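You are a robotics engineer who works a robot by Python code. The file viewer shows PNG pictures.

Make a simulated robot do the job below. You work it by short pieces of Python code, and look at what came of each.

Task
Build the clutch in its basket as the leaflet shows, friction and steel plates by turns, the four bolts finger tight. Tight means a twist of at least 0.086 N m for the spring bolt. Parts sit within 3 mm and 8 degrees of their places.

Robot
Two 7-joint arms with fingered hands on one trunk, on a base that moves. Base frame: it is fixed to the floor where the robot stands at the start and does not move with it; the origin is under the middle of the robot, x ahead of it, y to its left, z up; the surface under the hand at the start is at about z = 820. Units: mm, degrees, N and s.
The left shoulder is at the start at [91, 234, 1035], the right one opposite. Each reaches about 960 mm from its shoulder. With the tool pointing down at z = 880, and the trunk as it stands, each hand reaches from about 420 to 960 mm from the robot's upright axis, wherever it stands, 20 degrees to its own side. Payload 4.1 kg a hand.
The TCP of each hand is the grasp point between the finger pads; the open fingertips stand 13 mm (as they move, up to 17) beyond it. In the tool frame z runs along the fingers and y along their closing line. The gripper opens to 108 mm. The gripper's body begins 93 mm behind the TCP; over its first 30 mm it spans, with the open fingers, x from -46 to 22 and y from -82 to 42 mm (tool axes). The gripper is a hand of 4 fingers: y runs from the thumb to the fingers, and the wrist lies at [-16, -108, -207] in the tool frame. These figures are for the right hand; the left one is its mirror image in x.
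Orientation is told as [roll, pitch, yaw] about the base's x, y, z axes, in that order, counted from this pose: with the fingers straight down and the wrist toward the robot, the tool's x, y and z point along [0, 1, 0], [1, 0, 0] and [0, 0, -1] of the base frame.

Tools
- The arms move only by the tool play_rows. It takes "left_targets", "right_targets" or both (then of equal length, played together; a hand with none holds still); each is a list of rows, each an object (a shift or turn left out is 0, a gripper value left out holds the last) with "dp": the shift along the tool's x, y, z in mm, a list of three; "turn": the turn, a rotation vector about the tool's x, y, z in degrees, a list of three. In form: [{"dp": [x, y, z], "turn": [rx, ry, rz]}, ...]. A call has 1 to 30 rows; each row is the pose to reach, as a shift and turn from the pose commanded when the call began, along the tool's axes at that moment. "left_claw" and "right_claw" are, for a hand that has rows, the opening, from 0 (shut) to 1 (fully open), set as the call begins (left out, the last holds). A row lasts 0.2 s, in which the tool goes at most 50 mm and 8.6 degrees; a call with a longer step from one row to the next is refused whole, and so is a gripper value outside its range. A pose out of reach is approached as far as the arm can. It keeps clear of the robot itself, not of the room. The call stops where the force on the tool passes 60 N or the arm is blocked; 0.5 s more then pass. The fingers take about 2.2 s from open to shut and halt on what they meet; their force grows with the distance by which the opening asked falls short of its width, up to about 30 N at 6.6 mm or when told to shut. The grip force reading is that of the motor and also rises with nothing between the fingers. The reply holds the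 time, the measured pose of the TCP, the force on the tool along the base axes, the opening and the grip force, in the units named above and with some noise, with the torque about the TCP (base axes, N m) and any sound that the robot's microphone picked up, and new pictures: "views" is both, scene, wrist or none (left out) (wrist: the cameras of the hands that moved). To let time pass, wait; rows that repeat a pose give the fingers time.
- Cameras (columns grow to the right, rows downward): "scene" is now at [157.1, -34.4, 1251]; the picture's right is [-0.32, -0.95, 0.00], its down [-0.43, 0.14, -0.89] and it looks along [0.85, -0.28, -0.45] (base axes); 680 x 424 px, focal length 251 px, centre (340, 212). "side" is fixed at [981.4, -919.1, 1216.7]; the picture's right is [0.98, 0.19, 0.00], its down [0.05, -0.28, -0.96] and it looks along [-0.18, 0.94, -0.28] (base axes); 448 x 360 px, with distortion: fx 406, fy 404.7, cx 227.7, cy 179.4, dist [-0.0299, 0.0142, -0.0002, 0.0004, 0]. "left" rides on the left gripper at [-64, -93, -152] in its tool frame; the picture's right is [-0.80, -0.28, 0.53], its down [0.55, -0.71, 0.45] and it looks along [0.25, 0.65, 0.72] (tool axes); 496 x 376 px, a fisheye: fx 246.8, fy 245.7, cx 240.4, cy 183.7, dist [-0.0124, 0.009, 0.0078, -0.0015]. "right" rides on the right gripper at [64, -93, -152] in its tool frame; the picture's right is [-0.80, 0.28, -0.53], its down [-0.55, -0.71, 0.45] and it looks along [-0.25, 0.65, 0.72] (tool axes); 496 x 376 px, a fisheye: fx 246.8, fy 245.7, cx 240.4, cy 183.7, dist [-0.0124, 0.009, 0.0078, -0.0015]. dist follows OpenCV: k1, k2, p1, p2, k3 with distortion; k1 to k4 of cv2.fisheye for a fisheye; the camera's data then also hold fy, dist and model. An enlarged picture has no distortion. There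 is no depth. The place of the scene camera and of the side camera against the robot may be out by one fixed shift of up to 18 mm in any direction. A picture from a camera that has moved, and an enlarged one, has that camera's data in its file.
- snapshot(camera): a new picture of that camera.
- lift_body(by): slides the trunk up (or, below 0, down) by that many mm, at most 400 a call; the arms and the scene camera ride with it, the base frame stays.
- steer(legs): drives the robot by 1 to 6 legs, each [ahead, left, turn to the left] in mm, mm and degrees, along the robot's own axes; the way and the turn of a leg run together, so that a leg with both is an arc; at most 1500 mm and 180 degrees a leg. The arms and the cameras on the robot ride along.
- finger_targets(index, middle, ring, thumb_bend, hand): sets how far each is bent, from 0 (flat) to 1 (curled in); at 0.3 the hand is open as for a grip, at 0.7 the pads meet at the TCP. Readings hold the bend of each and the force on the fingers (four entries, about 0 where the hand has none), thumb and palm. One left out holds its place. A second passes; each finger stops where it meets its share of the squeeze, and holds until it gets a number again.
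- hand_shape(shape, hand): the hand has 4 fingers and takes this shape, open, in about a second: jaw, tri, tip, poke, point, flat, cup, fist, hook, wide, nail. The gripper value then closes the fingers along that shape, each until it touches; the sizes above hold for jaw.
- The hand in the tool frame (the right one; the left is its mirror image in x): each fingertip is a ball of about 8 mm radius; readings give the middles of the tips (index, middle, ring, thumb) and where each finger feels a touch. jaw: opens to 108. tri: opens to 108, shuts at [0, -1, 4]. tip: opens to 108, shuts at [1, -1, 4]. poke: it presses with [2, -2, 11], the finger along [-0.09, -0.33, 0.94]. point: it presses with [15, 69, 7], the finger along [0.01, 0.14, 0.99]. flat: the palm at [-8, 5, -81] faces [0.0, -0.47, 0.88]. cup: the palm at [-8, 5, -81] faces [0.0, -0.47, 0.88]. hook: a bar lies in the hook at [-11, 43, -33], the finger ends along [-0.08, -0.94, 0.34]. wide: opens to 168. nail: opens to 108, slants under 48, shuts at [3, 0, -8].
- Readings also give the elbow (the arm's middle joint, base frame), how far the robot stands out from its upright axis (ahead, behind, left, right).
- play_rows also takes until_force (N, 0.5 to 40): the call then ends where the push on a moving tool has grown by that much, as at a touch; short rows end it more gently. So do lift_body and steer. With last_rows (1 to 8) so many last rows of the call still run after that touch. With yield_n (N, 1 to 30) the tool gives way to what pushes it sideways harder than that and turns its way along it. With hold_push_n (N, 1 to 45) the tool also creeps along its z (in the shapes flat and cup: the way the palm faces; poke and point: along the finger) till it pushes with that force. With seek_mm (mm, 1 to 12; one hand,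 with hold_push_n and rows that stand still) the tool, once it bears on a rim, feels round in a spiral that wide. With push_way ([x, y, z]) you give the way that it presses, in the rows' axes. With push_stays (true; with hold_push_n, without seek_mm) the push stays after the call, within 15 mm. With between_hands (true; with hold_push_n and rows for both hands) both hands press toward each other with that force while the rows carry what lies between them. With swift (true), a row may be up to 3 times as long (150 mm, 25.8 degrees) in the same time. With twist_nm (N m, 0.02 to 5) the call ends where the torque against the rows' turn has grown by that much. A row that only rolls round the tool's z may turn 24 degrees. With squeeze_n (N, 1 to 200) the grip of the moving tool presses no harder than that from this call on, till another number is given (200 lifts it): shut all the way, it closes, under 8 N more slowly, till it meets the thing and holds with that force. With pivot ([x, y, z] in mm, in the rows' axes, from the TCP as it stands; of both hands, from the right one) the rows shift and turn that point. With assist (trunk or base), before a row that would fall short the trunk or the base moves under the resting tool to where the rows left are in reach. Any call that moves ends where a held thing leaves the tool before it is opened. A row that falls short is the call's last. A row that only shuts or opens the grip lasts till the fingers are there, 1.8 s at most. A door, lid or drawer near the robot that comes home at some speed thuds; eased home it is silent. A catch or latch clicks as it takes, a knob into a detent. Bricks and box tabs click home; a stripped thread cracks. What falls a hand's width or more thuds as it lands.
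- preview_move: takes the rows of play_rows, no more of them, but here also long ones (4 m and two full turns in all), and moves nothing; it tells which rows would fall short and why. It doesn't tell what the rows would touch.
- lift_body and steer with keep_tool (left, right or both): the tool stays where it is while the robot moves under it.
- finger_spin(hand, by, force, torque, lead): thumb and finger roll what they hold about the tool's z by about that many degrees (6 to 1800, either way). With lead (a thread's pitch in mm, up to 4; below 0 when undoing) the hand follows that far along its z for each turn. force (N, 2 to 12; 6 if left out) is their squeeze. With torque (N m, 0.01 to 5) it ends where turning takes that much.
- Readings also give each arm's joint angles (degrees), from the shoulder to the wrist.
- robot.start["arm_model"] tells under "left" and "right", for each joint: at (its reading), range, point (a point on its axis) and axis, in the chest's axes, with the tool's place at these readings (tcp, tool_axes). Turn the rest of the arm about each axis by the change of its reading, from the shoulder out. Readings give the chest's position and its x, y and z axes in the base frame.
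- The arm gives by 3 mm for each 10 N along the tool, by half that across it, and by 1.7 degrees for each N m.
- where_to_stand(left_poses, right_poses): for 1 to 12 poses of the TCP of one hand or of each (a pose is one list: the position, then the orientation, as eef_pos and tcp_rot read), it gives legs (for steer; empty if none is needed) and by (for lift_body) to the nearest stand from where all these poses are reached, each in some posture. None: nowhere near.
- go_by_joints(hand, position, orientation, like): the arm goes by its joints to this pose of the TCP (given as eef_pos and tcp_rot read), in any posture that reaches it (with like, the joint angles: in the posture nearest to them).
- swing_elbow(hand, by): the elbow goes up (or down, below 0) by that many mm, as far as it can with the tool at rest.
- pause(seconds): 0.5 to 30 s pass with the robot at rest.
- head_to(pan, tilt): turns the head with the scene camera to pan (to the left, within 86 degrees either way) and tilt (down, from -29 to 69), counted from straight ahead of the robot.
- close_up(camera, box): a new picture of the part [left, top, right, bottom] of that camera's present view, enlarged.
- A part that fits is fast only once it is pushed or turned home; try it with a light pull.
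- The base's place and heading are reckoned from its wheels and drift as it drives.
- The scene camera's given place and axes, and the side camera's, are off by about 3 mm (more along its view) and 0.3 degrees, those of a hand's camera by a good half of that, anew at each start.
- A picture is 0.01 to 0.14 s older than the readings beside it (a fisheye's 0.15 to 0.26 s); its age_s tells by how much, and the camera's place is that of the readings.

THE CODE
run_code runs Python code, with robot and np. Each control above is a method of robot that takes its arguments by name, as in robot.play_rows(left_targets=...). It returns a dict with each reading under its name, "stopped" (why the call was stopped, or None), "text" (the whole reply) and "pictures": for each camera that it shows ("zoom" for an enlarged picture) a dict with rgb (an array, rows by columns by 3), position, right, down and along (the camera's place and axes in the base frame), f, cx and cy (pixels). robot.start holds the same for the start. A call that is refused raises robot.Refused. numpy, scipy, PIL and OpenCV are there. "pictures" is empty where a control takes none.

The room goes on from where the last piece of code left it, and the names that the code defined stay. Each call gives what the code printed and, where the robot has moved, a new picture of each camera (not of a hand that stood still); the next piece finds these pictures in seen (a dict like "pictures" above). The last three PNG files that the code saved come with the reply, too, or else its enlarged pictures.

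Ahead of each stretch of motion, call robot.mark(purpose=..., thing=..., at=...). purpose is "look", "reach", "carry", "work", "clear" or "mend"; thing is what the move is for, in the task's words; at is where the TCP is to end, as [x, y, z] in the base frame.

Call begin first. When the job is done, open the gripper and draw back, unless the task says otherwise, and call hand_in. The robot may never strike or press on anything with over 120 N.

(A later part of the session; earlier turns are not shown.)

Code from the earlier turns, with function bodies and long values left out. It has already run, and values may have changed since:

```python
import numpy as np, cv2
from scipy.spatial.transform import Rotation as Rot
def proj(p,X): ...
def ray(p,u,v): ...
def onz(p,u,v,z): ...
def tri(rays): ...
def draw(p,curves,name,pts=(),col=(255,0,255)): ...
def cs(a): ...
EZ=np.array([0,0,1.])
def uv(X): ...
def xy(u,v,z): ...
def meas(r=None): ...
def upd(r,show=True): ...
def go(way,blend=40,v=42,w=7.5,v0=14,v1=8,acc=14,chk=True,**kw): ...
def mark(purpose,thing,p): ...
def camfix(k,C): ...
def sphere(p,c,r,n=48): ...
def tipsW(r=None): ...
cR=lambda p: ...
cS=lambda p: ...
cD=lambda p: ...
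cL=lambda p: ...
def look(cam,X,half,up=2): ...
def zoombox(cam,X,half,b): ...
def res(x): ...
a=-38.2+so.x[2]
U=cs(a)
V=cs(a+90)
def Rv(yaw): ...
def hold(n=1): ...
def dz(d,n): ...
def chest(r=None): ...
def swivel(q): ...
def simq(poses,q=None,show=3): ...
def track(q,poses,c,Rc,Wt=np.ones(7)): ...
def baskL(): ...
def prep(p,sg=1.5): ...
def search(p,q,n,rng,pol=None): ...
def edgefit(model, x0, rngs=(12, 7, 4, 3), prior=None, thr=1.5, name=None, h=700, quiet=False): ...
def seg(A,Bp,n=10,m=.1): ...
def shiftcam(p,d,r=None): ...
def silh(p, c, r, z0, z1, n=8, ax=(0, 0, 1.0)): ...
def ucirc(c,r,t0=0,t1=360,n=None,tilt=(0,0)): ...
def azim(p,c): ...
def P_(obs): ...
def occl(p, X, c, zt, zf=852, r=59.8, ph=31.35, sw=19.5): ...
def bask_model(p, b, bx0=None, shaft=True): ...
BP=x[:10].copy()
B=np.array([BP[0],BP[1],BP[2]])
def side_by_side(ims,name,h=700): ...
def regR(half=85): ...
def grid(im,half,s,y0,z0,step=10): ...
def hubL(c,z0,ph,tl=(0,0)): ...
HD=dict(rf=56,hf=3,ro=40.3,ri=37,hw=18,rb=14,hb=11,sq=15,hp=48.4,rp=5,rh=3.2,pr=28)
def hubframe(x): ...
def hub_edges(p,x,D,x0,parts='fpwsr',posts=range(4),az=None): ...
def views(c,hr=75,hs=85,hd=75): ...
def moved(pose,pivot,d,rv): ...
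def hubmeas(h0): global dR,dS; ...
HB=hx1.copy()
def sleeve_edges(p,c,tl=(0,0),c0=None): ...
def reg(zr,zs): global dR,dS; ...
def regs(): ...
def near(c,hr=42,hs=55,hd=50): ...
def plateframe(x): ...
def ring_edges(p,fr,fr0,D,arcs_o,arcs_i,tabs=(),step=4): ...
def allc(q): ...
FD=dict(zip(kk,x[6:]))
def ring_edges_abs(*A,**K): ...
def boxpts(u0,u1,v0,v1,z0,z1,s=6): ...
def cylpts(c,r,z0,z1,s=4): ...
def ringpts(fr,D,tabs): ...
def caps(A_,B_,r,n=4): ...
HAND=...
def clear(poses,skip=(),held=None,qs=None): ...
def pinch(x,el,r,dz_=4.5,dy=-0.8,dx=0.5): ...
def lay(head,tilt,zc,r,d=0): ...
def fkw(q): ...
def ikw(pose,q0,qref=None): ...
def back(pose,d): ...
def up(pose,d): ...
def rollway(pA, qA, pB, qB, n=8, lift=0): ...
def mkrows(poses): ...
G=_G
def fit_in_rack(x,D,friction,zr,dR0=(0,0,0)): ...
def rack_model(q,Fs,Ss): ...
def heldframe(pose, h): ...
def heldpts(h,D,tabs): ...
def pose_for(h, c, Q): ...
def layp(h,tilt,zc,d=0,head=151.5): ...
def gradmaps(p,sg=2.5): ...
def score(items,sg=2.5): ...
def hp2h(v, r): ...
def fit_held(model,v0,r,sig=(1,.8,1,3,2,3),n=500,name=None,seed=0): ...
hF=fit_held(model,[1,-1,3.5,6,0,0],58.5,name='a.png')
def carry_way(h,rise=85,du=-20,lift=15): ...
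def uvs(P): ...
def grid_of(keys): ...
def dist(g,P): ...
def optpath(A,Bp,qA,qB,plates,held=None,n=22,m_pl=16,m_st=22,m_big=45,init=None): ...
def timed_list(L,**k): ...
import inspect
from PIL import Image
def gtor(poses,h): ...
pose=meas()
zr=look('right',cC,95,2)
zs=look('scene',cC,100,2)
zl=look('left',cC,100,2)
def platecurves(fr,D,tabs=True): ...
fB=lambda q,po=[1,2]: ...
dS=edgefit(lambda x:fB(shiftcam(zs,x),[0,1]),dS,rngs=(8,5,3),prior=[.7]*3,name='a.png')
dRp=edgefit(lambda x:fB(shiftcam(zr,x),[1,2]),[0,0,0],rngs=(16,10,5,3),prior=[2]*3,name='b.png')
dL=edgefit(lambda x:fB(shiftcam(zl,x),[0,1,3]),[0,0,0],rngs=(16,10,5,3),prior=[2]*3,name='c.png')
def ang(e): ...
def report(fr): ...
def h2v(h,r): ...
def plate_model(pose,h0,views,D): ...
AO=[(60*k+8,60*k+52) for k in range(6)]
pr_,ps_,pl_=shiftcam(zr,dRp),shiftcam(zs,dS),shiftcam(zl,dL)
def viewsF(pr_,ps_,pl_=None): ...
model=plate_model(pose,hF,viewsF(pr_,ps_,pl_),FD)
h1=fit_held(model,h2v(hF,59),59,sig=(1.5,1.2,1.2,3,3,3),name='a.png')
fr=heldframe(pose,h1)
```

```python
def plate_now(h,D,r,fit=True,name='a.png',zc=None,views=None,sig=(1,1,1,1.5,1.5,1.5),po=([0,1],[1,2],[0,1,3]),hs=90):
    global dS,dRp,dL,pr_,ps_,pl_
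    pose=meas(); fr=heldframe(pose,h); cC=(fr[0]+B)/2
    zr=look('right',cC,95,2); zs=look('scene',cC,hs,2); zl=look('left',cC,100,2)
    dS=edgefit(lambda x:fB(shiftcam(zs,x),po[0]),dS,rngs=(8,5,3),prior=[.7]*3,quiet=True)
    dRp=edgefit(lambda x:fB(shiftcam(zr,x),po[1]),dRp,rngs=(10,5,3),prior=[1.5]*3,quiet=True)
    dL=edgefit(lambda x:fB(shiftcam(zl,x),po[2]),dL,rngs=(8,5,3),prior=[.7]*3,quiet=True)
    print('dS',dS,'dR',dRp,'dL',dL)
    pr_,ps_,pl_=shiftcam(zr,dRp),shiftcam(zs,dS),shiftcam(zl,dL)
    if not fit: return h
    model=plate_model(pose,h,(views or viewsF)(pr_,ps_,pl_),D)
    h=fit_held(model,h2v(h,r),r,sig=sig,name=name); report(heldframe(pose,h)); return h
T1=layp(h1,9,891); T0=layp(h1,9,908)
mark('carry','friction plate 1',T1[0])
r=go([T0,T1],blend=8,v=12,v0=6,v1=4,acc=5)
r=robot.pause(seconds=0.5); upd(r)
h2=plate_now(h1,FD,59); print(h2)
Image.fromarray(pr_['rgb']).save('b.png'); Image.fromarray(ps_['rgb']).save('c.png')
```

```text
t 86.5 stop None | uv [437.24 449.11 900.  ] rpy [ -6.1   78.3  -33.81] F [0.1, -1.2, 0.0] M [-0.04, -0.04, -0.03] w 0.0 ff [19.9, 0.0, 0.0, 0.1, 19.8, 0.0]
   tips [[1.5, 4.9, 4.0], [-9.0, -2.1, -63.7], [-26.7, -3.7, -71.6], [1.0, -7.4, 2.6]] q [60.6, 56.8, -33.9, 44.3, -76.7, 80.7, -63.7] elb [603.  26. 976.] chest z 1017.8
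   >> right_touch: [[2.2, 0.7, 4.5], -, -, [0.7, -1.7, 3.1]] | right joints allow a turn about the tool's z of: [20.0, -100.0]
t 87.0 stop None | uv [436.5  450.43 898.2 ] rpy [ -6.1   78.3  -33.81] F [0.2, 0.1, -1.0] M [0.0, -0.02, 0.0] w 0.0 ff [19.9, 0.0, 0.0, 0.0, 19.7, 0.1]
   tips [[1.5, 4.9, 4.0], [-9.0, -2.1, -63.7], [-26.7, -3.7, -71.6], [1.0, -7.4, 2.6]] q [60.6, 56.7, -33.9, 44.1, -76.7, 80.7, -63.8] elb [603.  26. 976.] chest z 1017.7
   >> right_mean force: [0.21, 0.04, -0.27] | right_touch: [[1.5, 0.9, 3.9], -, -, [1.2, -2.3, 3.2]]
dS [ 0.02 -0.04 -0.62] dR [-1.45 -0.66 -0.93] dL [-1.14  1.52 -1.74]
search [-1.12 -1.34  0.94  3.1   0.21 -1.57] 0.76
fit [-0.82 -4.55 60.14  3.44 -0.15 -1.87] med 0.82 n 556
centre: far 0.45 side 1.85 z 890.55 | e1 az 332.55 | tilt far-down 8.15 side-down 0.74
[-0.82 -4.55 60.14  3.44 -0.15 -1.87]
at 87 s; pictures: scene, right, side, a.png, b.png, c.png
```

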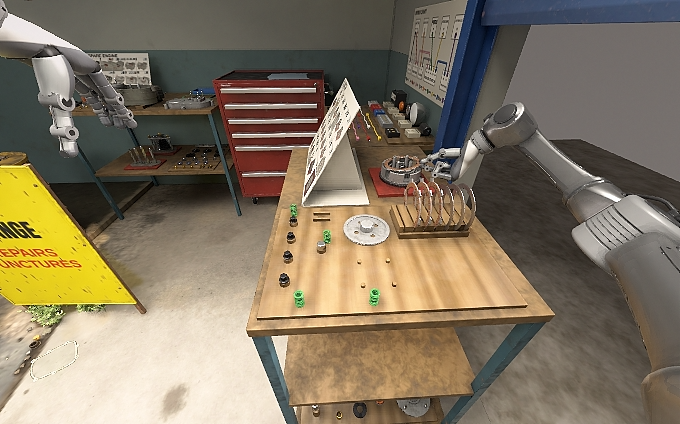

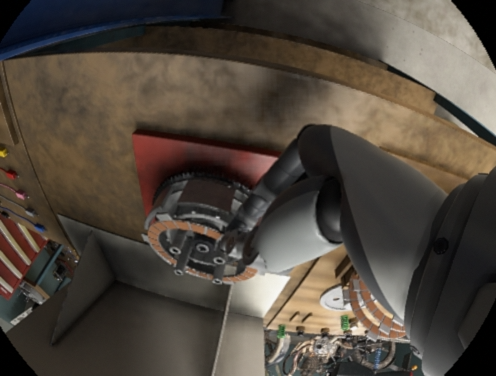

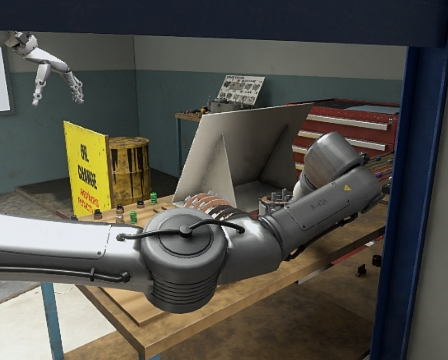

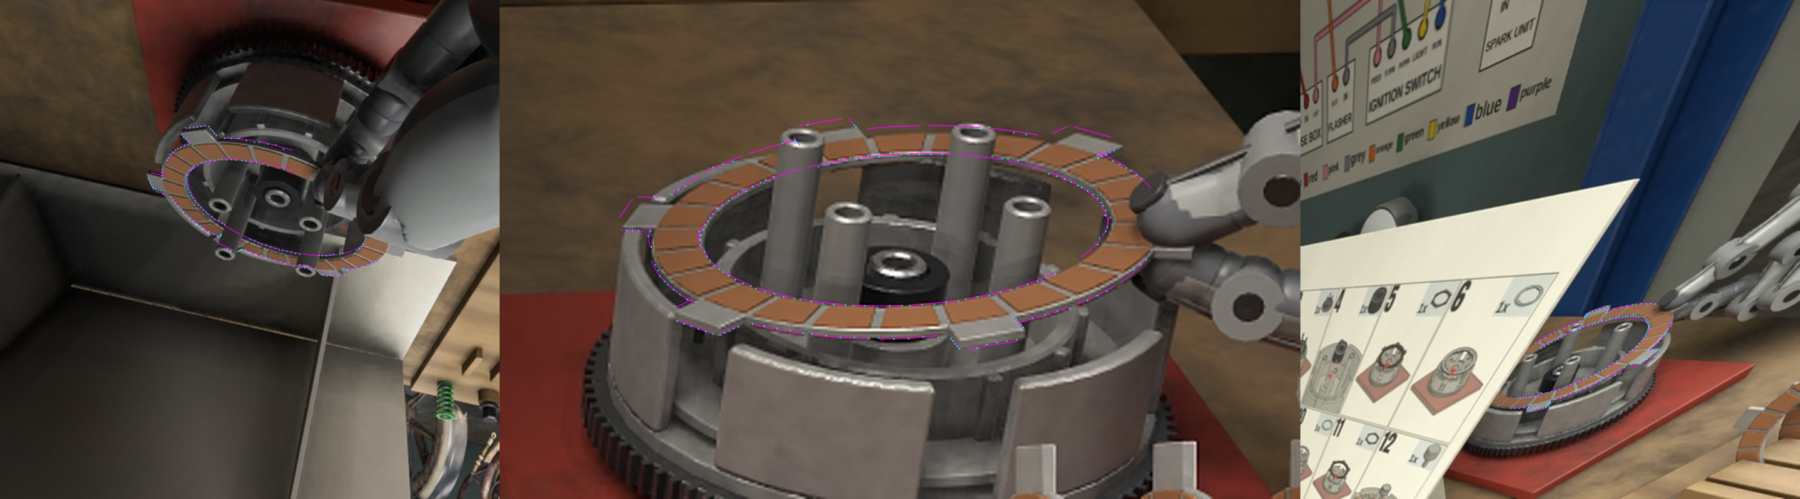

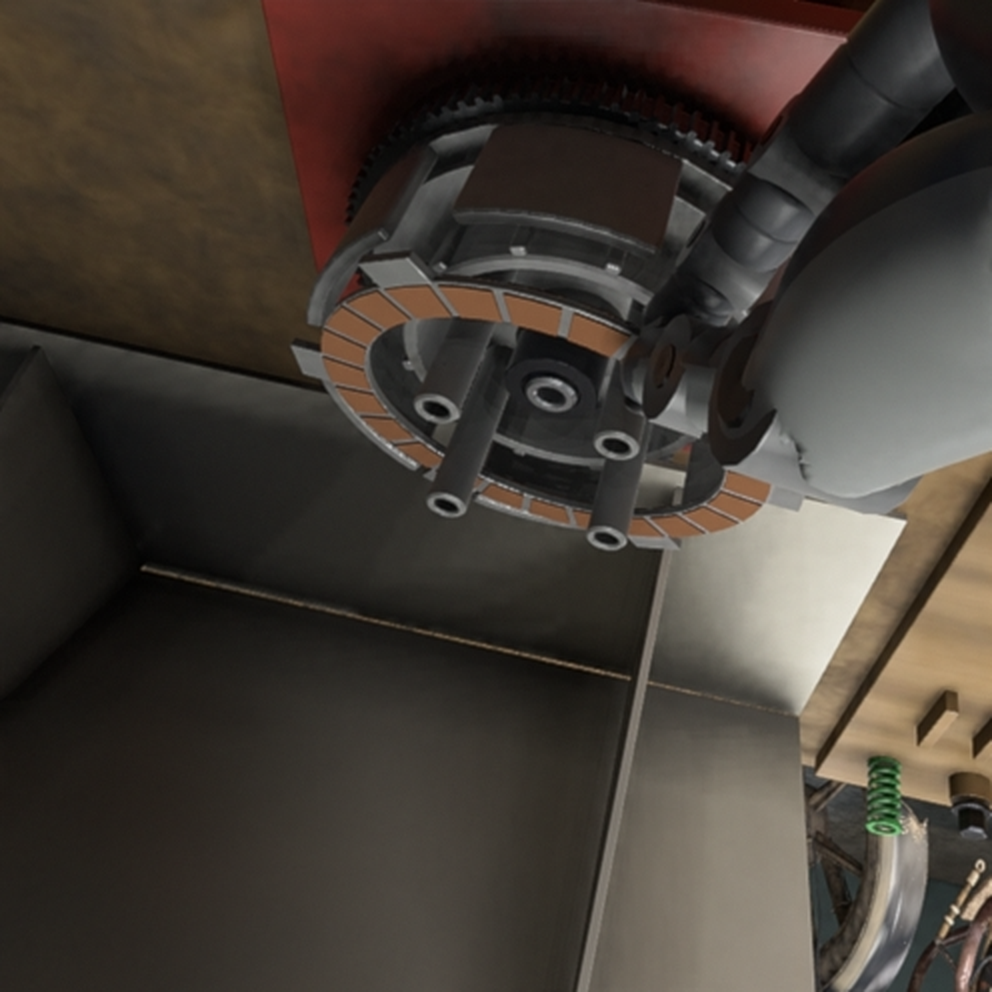

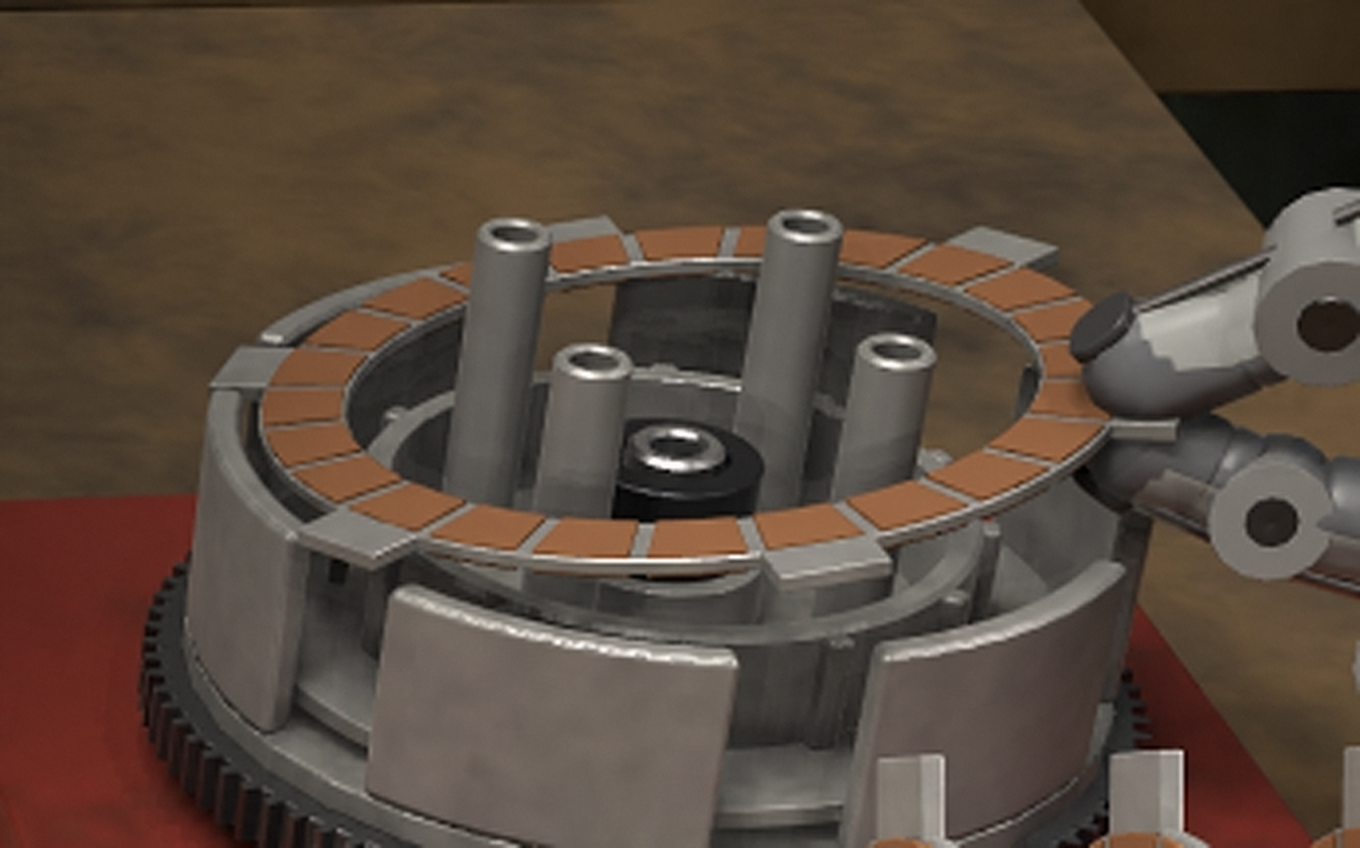

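```python
from scipy.optimize import minimize
from scipy.ndimage import map_coordinates, gaussian_filter
def padsamples(dl=0.5):
    # pairs of points just inside (+) and outside (-) the pads' borders, in (x along e1, y along e2)
    P=[];W_=[];T_=[]
    for k in range(24):
        t0=15*k
        for dt in (-4,0,4):
            t=np.radians(t0+dt); e=np.array([np.cos(t),np.sin(t)])
            for r0,s in ((PADR[0],1),(PADR[1],-1)):
                P+= [e*(r0+s*dl),e*(r0-s*dl)]; W_+=[1,-1]; T_+=[t0+dt]*2
        t=np.radians(t0+7.5); e=np.array([np.cos(t),np.sin(t)]); g=np.array([-e[1],e[0]])
        for r0 in (47,50,53):
            P+=[e*r0,e*r0+g*1.4,e*r0-g*1.4]; W_+=[-2,1,1]; T_+=[t0+7.5]*3
    return np.array(P),np.array(W_,float),np.array(T_)
PADR=(44.6,55.4)
def padfit(frf,x0,pics,prior,ztop=1.4,iters=((4,1.2),(2,.7),(1.3,.5))):
    # frf(x) -> frame; pics: (picture, (t0,t1) seen)
    x=np.array(x0,float); maps=[]
    for p,rg in pics:
        c,e1,e2,n=frf(x); n=n*np.sign(n@(p['position']-c)); t=np.radians(np.arange(rg[0],rg[1],1.)); t=t[np.abs((np.degrees(t)+7.5)%15-7.5)<4]
        q=proj(p,c+n*ztop+50*(np.cos(t)[:,None]*e1+np.sin(t)[:,None]*e2)).astype(int); im=cv2.GaussianBlur(p['rgb'].astype(np.float32),(0,0),1)
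        q=q[(q[:,0]>=0)&(q[:,1]>=0)&(q[:,0]<im.shape[1])&(q[:,1]<im.shape[0])]; cc=im[q[:,1],q[:,0]]; cc=cc[cc[:,0]-cc[:,2]>np.percentile(cc[:,0]-cc[:,2],40)]; c0=np.median(cc,0)
        f=im[...,0]-.6*im[...,1]-.4*im[...,2]; f0=c0[0]-.6*c0[1]-.4*c0[2]
        maps.append(np.clip((f/f0-.35)/.6,0,1))
    for sg,dl in iters:
        P,W_,T_=padsamples(dl); M=[gaussian_filter(m,sg) for m in maps]
        def cost(x):
            c,e1,e2,n=frf(x); tot=0
            for (p,rg),m in zip(pics,M):
                k=(T_-rg[0])%360<rg[1]-rg[0]; nn=n*np.sign(n@(p['position']-c)); q=proj(p,c+nn*ztop+P[k,:1]*e1+P[k,1:]*e2)
                tot+=(map_coordinates(m,q[:,::-1].T-0.0,order=1,mode='nearest')*W_[k]).sum()
            return -tot+(((x-x0)/prior)**2).sum()*.3
        so=minimize(cost,x,method='Powell',options=dict(xtol=.02,ftol=1e-4),bounds=None); x=so.x
    print('padfit',x.round(2),round(-so.fun,1)); return x
def hfit(h,r=59,use=(0,1,2),prior=(2,2,2,3,3,3)):
    pose=meas(); pics=[(pr_,(15,280)),(ps_,(20,350)),(pl_,(-150,100))]
    v=padfit(lambda v:heldframe(pose,hp2h(v,r)),h2v(h,r),[pics[i] for i in use],np.array(prior,float)); h=hp2h(v,r); report(heldframe(pose,h)); return h
h3=hfit(h1); h3b=hfit(h2); h3c=hfit(h1,use=(0,1))
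fr=heldframe(meas(),h3); top=lambda fr,z=1.4:(fr[0]+fr[3]*np.sign(fr[3][2])*z,)+tuple(fr[1:])
draw(pr_,platecurves(top(fr),FD),'a.png'); draw(ps_,platecurves(top(fr),FD),'b.png'); draw(pl_,platecurves(top(fr),FD),'c.png')
```

```text
padfit [-0.13 -0.24  0.73  2.59  0.78 -1.06] 186.2
centre: far -0.32 side 0.39 z 889.01 | e1 az 331.59 | tilt far-down 9.02 side-down -0.04
padfit [-0.44 -0.36  0.67  2.59  0.79 -1.05] 185.6
centre: far -0.37 side 0.70 z 889.15 | e1 az 331.59 | tilt far-down 9.01 side-down -0.05
padfit [-1.75 -0.85  0.32  2.6   0.78 -1.  ] 144.7
centre: far -0.62 side 2.00 z 889.73 | e1 az 331.60 | tilt far-down 9.01 side-down -0.10
at 87 s; pictures: a.png, b.png, c.png
```

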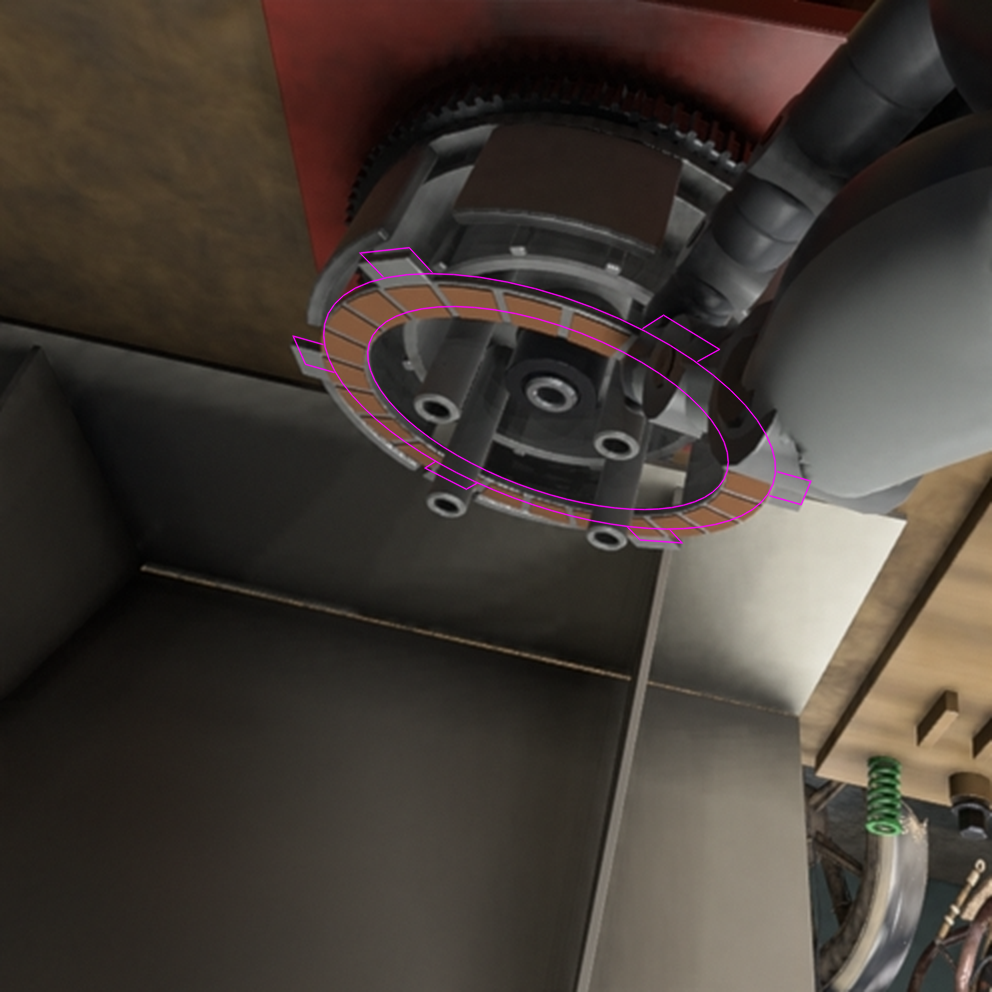

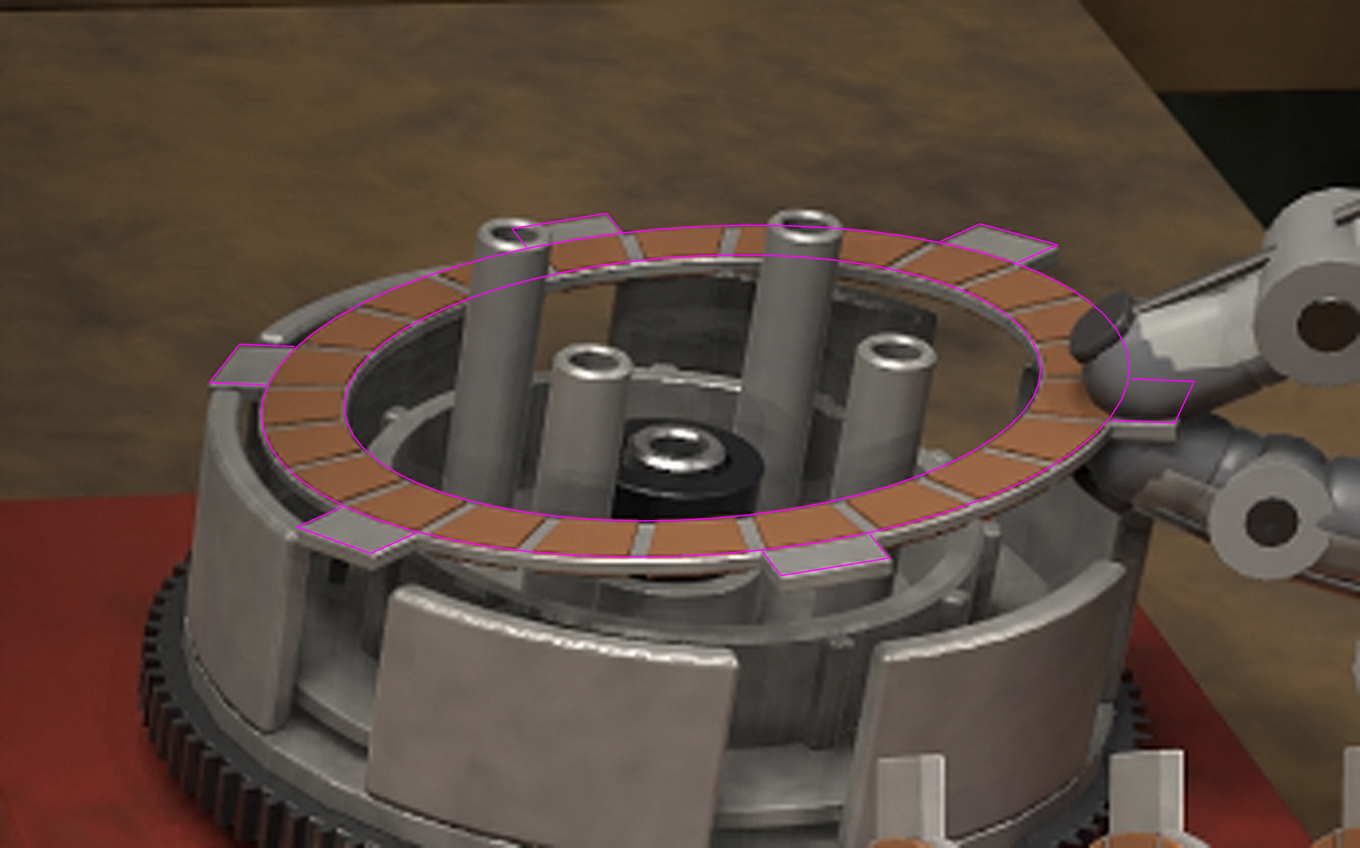

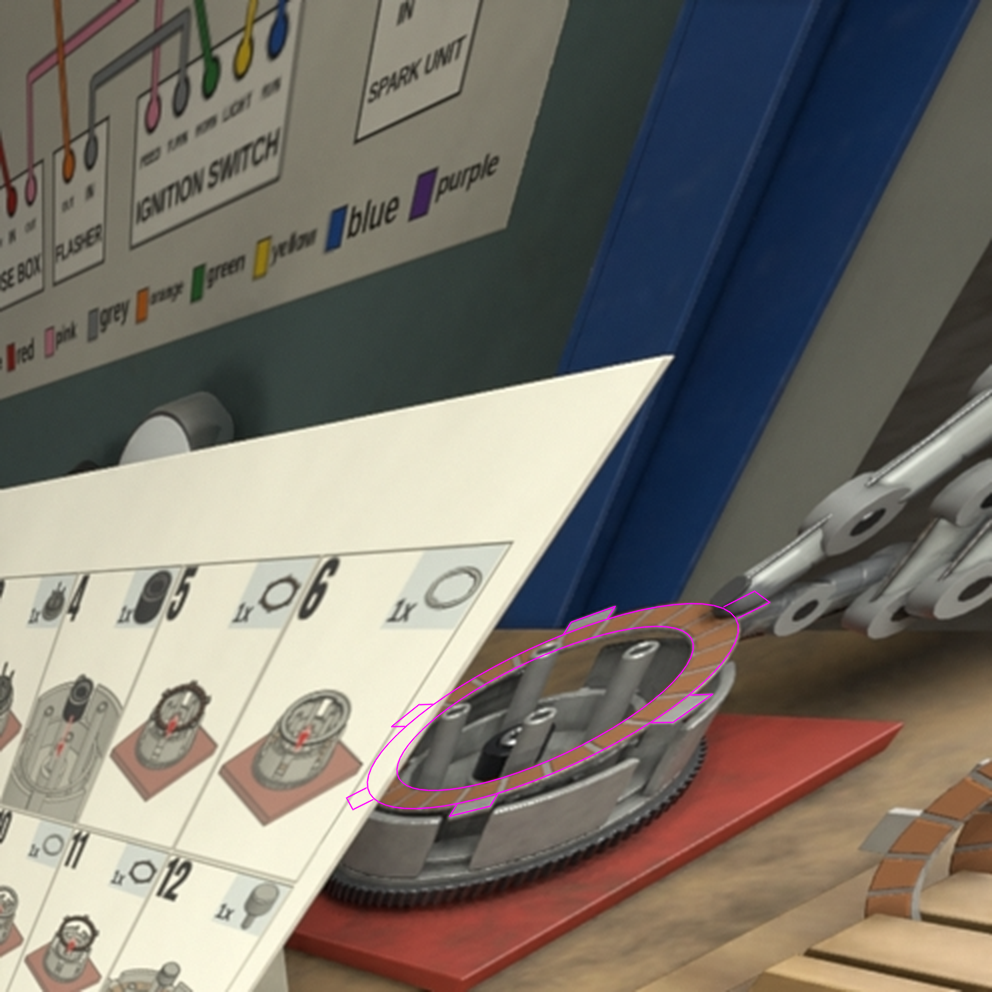

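```python
def hid(p,c,fr,r0=43.5,r1=57):
    # is the curve hidden by the ring?
    o=p['position']; n=fr[3]; t=((fr[0]-o)@n)/((c-o)@n); X=o+(c-o)*t[:,None]; rr=np.linalg.norm(X-fr[0],axis=1)
    return (t<1)&(rr>r0)&(rr<r1)
def handhid(p,c,m=2):
    P,R=meas(); S=P+HAND[:,:3]@R.T; o=p['position']; d=c-o; L=np.linalg.norm(d,axis=1); d/=L[:,None]
    s=(S-o)@d.T; dd=np.sqrt(np.maximum(0,((S-o)**2).sum(1)[:,None]-s**2)); return ((dd<HAND[:,3:]+m)&(s<L[None])&(s>45)).any(0)
def fB2(p0,fr=None,po=range(4),extra=None):
    items=bask_model(p0,BP,shaft=False)+hub_edges(p0,HB,HD,HB,'pht',posts=po)+[(p0,ucirc(B,3.5,0,340,12))][:0]
    keep=[]
    for _,c in items:
        m=handhid(p0,c)
        if fr is not None: m|=hid(p0,c,fr)
        if extra is not None: m|=extra(p0,c)
        if (~m).sum()>=3:
            idx=np.where(~m)[0]; run=max(np.split(idx,np.where(np.diff(idx)>1)[0]+1),key=len)
            if len(run)>=3: keep.append(c[run])
    return keep
zr=shiftcam(pr_,-dRp); cv_=fB2(pr_,fr)
x=edgefit(lambda x:[(shiftcam(zr,x),c) for c in cv_],[0,0,0],rngs=(16,10,5,3),prior=[3]*3,name='a.png',h=992)
x2=edgefit(lambda x:[(shiftcam(zr,x[:3],x[3:]),c) for c in cv_],np.r_[x,0,0,0],rngs=(5,3),prior=[3]*3+[.4]*3,name='b.png',h=992)
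```

```text
fit [-0.31 -1.65 -2.76] med 0.73 n 232
fit [ 0.01 -1.3  -3.21 -0.1   0.18 -0.01] med 0.63 n 253
at 87 s; pictures: a.png, b.png
```

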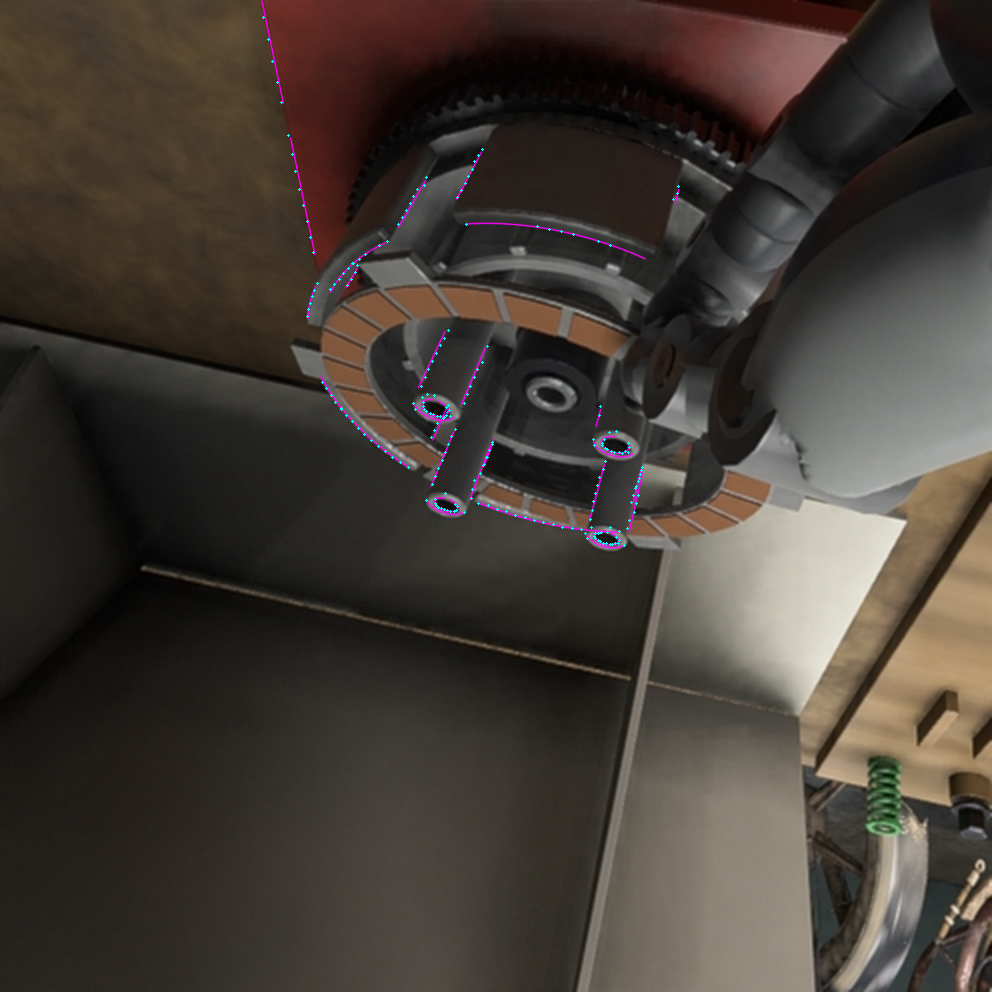

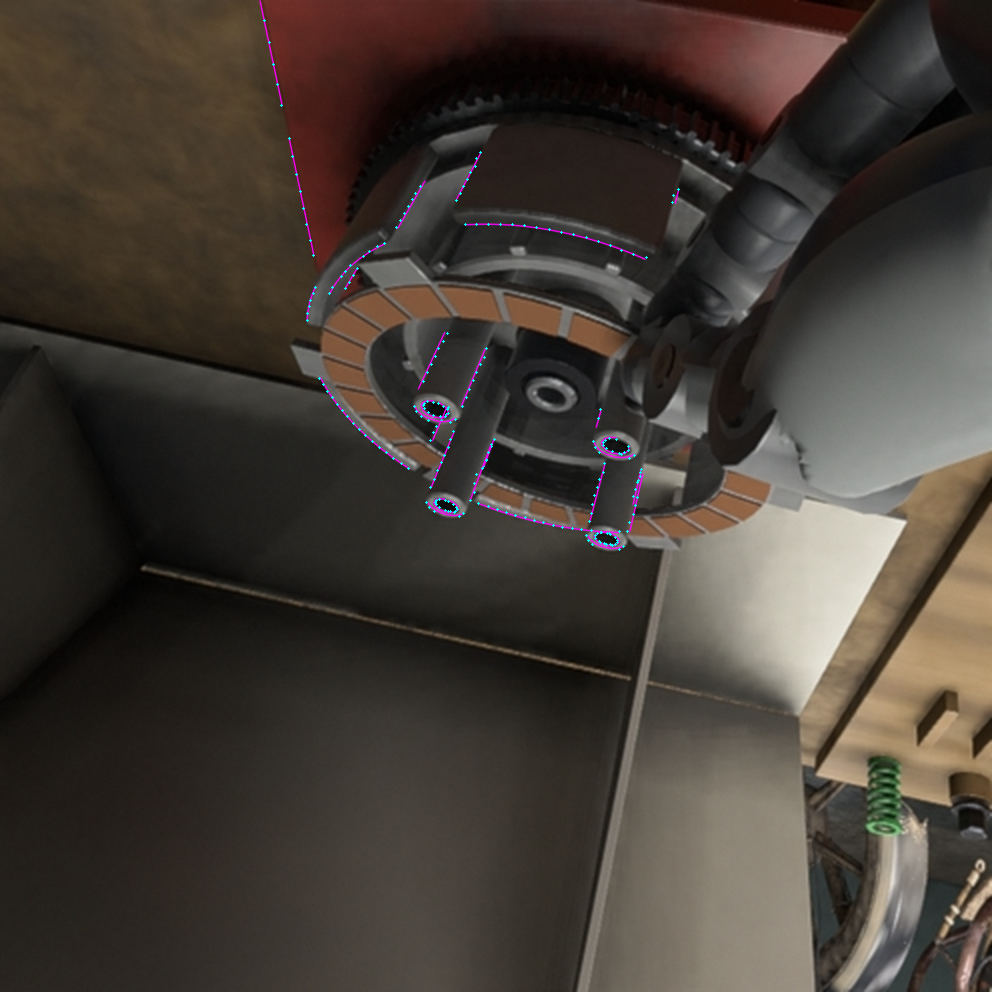

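```python
def leafhid(p,c):
    # hidden by the leaflet in the left camera
    q=proj(p,c); e=proj(p,np.array([LEAF[0],LEAF[1]])); n=np.array([e[1,1]-e[0,1],e[0,0]-e[1,0]]); n/=np.linalg.norm(n)
    s=np.sign((proj(p,xy(500,480,850)[None])[0]-e[0])@n); return ((q-e[0])@n)*s<6
LEAF=[onz(pl_,(672,356),1087) if False else pl_['position']+ray(pl_,(672,356))*400,pl_['position']+ray(pl_,(290,940))*400]
def regall(fr=None,hs=90,zc=None,name=None):
    global dS,dRp,dL,pr_,ps_,pl_
    cC=np.r_[B[:2],zc or 885]
    zr=look('right',cC,95,2); zs=look('scene',cC,hs,2); zl=look('left',cC,100,2)
    cv_=fB2(shiftcam(zs,dS),fr); dS=edgefit(lambda x:[(shiftcam(zs,x),c) for c in cv_],dS,rngs=(8,5,3),prior=[1]*3,quiet=True)
    cv_=fB2(shiftcam(zl,dL),fr,extra=leafhid); dL=edgefit(lambda x:[(shiftcam(zl,x),c) for c in cv_],dL,rngs=(8,5,3),prior=[1]*3,quiet=True)
    cv_=fB2(zr,fr); x=edgefit(lambda x:[(shiftcam(zr,x),c) for c in cv_],[-.5,-1,-1.5],rngs=(16,10,5,3),prior=[3]*3,quiet=True)
    dRp=edgefit(lambda x:[(shiftcam(zr,x[:3],x[3:]),c) for c in cv_],np.r_[x,0,0,0],rngs=(5,3),prior=[3]*3+[.4]*3,name=name)
    print('dS',dS,'dL',dL)
    pr_,ps_,pl_=shiftcam(zr,dRp[:3],dRp[3:]),shiftcam(zs,dS),shiftcam(zl,dL)
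regall(fr)
h3=hfit(h1); h3c=hfit(h1,use=(0,1)); h3d=hfit(h1,use=(1,2))
fr=heldframe(meas(),h3)
draw(pr_,platecurves(top(fr),FD),'a.png')
print(uv(G.cmd[0]),uv(meas()[0]))
```

```text
Traceback (most recent call last):
  File "code98", line 6, in <module>
    LEAF=[onz(pl_,(672,356),1087) if False else pl_['position']+ray(pl_,(672,356))*400,pl_['position']+ray(pl_,(290,940))*400]
                                                                ~~~^^^^^^^^^^^^^^^
TypeError: ray() missing 1 required positional argument: 'v'
at 87 s; pictures: none, as the robot has not moved
```

```python
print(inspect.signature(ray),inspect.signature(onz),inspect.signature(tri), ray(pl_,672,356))
def rdir(p,u,v):
    r_=ray(p,u,v); return r_[1] if isinstance(r_,tuple) else r_
LEAF=[pl_['position']+rdir(pl_,672,356)*400,pl_['position']+rdir(pl_,290,940)*400]
def regall(fr=None,hs=90,zc=None,name=None):
    global dS,dRp,dL,pr_,ps_,pl_
    cC=np.r_[B[:2],zc or 885]
    zr=look('right',cC,95,2); zs=look('scene',cC,hs,2); zl=look('left',cC,100,2)
    cv_=fB2(shiftcam(zs,dS),fr); dS=edgefit(lambda x:[(shiftcam(zs,x),c) for c in cv_],dS,rngs=(8,5,3),prior=[1]*3,quiet=True)
    cv_=fB2(shiftcam(zl,dL),fr,extra=leafhid); dL=edgefit(lambda x:[(shiftcam(zl,x),c) for c in cv_],dL,rngs=(8,5,3),prior=[1]*3,quiet=True)
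    cv_=fB2(zr,fr); x=edgefit(lambda x:[(shiftcam(zr,x),c) for c in cv_],[-.5,-1,-1.5],rngs=(16,10,5,3),prior=[3]*3,quiet=True)
    dRp=edgefit(lambda x:[(shiftcam(zr,x[:3],x[3:]),c) for c in cv_],np.r_[x,0,0,0],rngs=(5,3),prior=[3]*3+[.4]*3,name=name)
    print('dS',dS,'dL',dL)
    pr_,ps_,pl_=shiftcam(zr,dRp[:3],dRp[3:]),shiftcam(zs,dS),shiftcam(zl,dL)
regall(fr)
h3=hfit(h1); h3c=hfit(h1,use=(0,1)); h3d=hfit(h1,use=(1,2))
fr=heldframe(meas(),h3)
draw(pr_,platecurves(top(fr),FD),'a.png')
print(uv(G.cmd[0]),uv(meas()[0]))
```

```text
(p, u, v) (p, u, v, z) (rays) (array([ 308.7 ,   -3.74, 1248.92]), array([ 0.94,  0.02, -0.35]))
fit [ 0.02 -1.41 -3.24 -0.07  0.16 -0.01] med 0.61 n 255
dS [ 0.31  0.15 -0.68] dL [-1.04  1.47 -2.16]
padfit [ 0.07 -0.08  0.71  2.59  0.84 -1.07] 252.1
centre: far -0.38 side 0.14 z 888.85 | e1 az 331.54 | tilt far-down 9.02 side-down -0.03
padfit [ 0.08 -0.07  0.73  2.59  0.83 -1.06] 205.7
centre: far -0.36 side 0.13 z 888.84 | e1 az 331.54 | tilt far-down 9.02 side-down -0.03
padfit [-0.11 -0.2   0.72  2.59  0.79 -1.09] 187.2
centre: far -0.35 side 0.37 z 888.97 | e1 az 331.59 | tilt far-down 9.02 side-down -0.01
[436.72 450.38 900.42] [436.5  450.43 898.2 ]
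at 87 s; pictures: a.png
```

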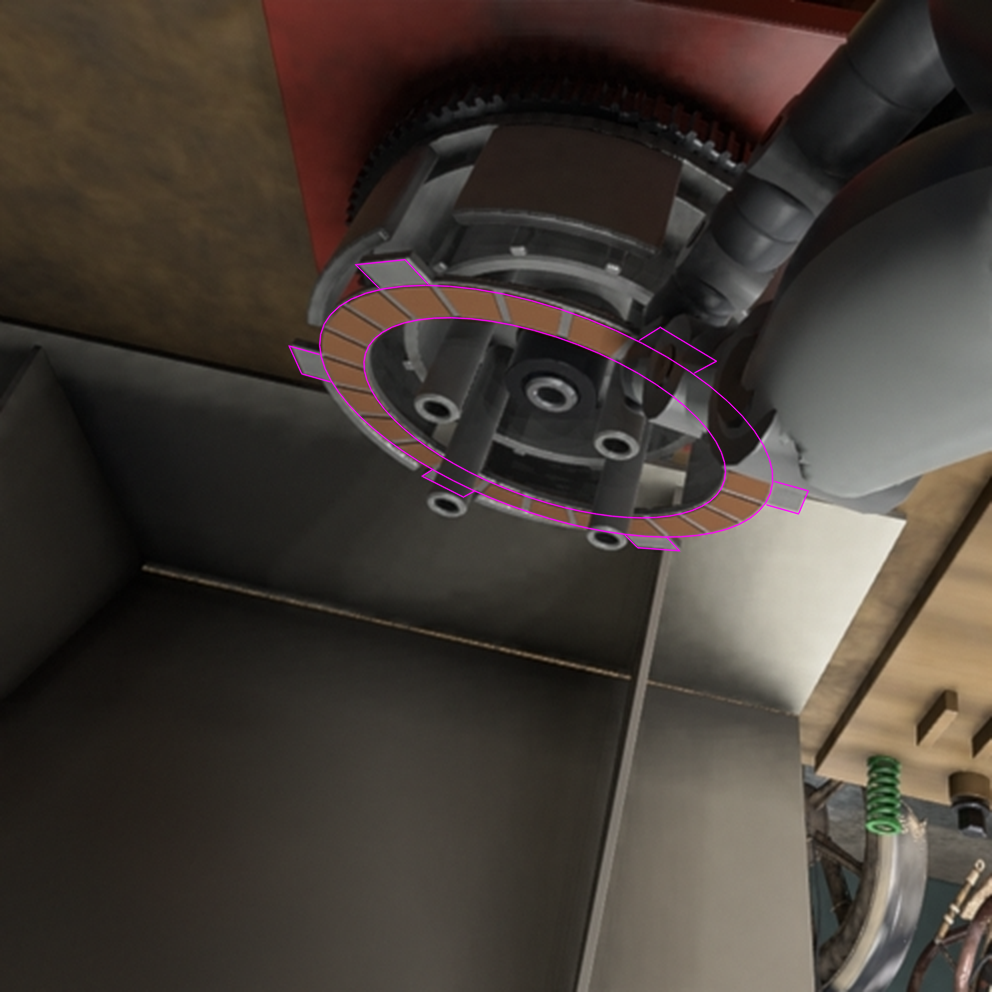

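```python
HDv=cs(a+151.5); SDv=cs(a+241.5)
T1=moved(G.cmd,np.r_[B[:2],889],HDv*.4-EZ*5,[0,0,-0.9]); T2=(T1[0]-EZ*14.5,T1[1])
mark('carry','friction plate 1',T2[0])
r=go([T1,T2],blend=2,v=4.5,v0=3,v1=3,acc=3,until_force=5)
r=robot.pause(seconds=0.5); upd(r)
fr=heldframe(meas(),h3); report(fr); regall(fr,zc=875); h4=hfit(h3)
Image.fromarray(pr_['rgb']).save('b.png'); Image.fromarray(ps_['rgb']).save('c.png')
```

```text
t 88.5 stop None | uv [436.9  448.23 879.8 ] rpy [ -6.9   78.2  -35.71] F [-0.9, 0.1, -0.4] M [0.0, -0.03, -0.05] w 0.0 ff [19.9, 0.0, 0.0, 0.0, 19.7, 0.1]
   tips [[1.5, 4.9, 4.0], [-9.0, -2.1, -63.7], [-26.7, -3.7, -71.6], [1.0, -7.4, 2.6]] q [58.5, 56.6, -33.9, 45.7, -76.8, 78.5, -62.9] elb [608.  18. 965.] chest z 1017.7
   >> right_touch: [[1.6, 0.6, 3.8], -, -, [1.0, -1.9, 3.0]] | right joints allow a turn about the tool's z of: [30.0, -90.0]
t 89.1 stop None | uv [436.64 451.41 880.6 ] rpy [ -6.8   78.1  -35.71] F [0.8, -0.6, 0.3] M [0.01, -0.01, -0.04] w 0.0 ff [19.9, 0.0, 0.0, 0.1, 19.7, 0.0]
   tips [[1.5, 4.9, 4.0], [-9.0, -2.1, -63.7], [-26.7, -3.7, -71.6], [1.0, -7.4, 2.6]] q [58.6, 56.5, -33.9, 45.4, -76.8, 78.5, -63.0] elb [606.  21. 963.] chest z 1017.7
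   >> right_mean force: [0.2, 0.24, -0.45] | right_touch: [[2.0, 1.0, 3.8], -, -, [1.5, -1.6, 3.4]]
centre: far -0.08 side -2.01 z 871.06 | e1 az 330.35 | tilt far-down 9.19 side-down -0.39
fit [ 1.03 -0.12  0.67 -0.32 -0.12  0.06] med 0.73 n 247
dS [ 0.53  0.33 -0.82] dL [-0.67  1.27 -1.92]
padfit [-2.79  0.01  0.17  2.64  0.52 -1.01] 111.0
centre: far -0.58 side 1.19 z 871.21 | e1 az 330.67 | tilt far-down 9.14 side-down -0.45
at 89 s; pictures: scene, right, side, b.png, c.png
```

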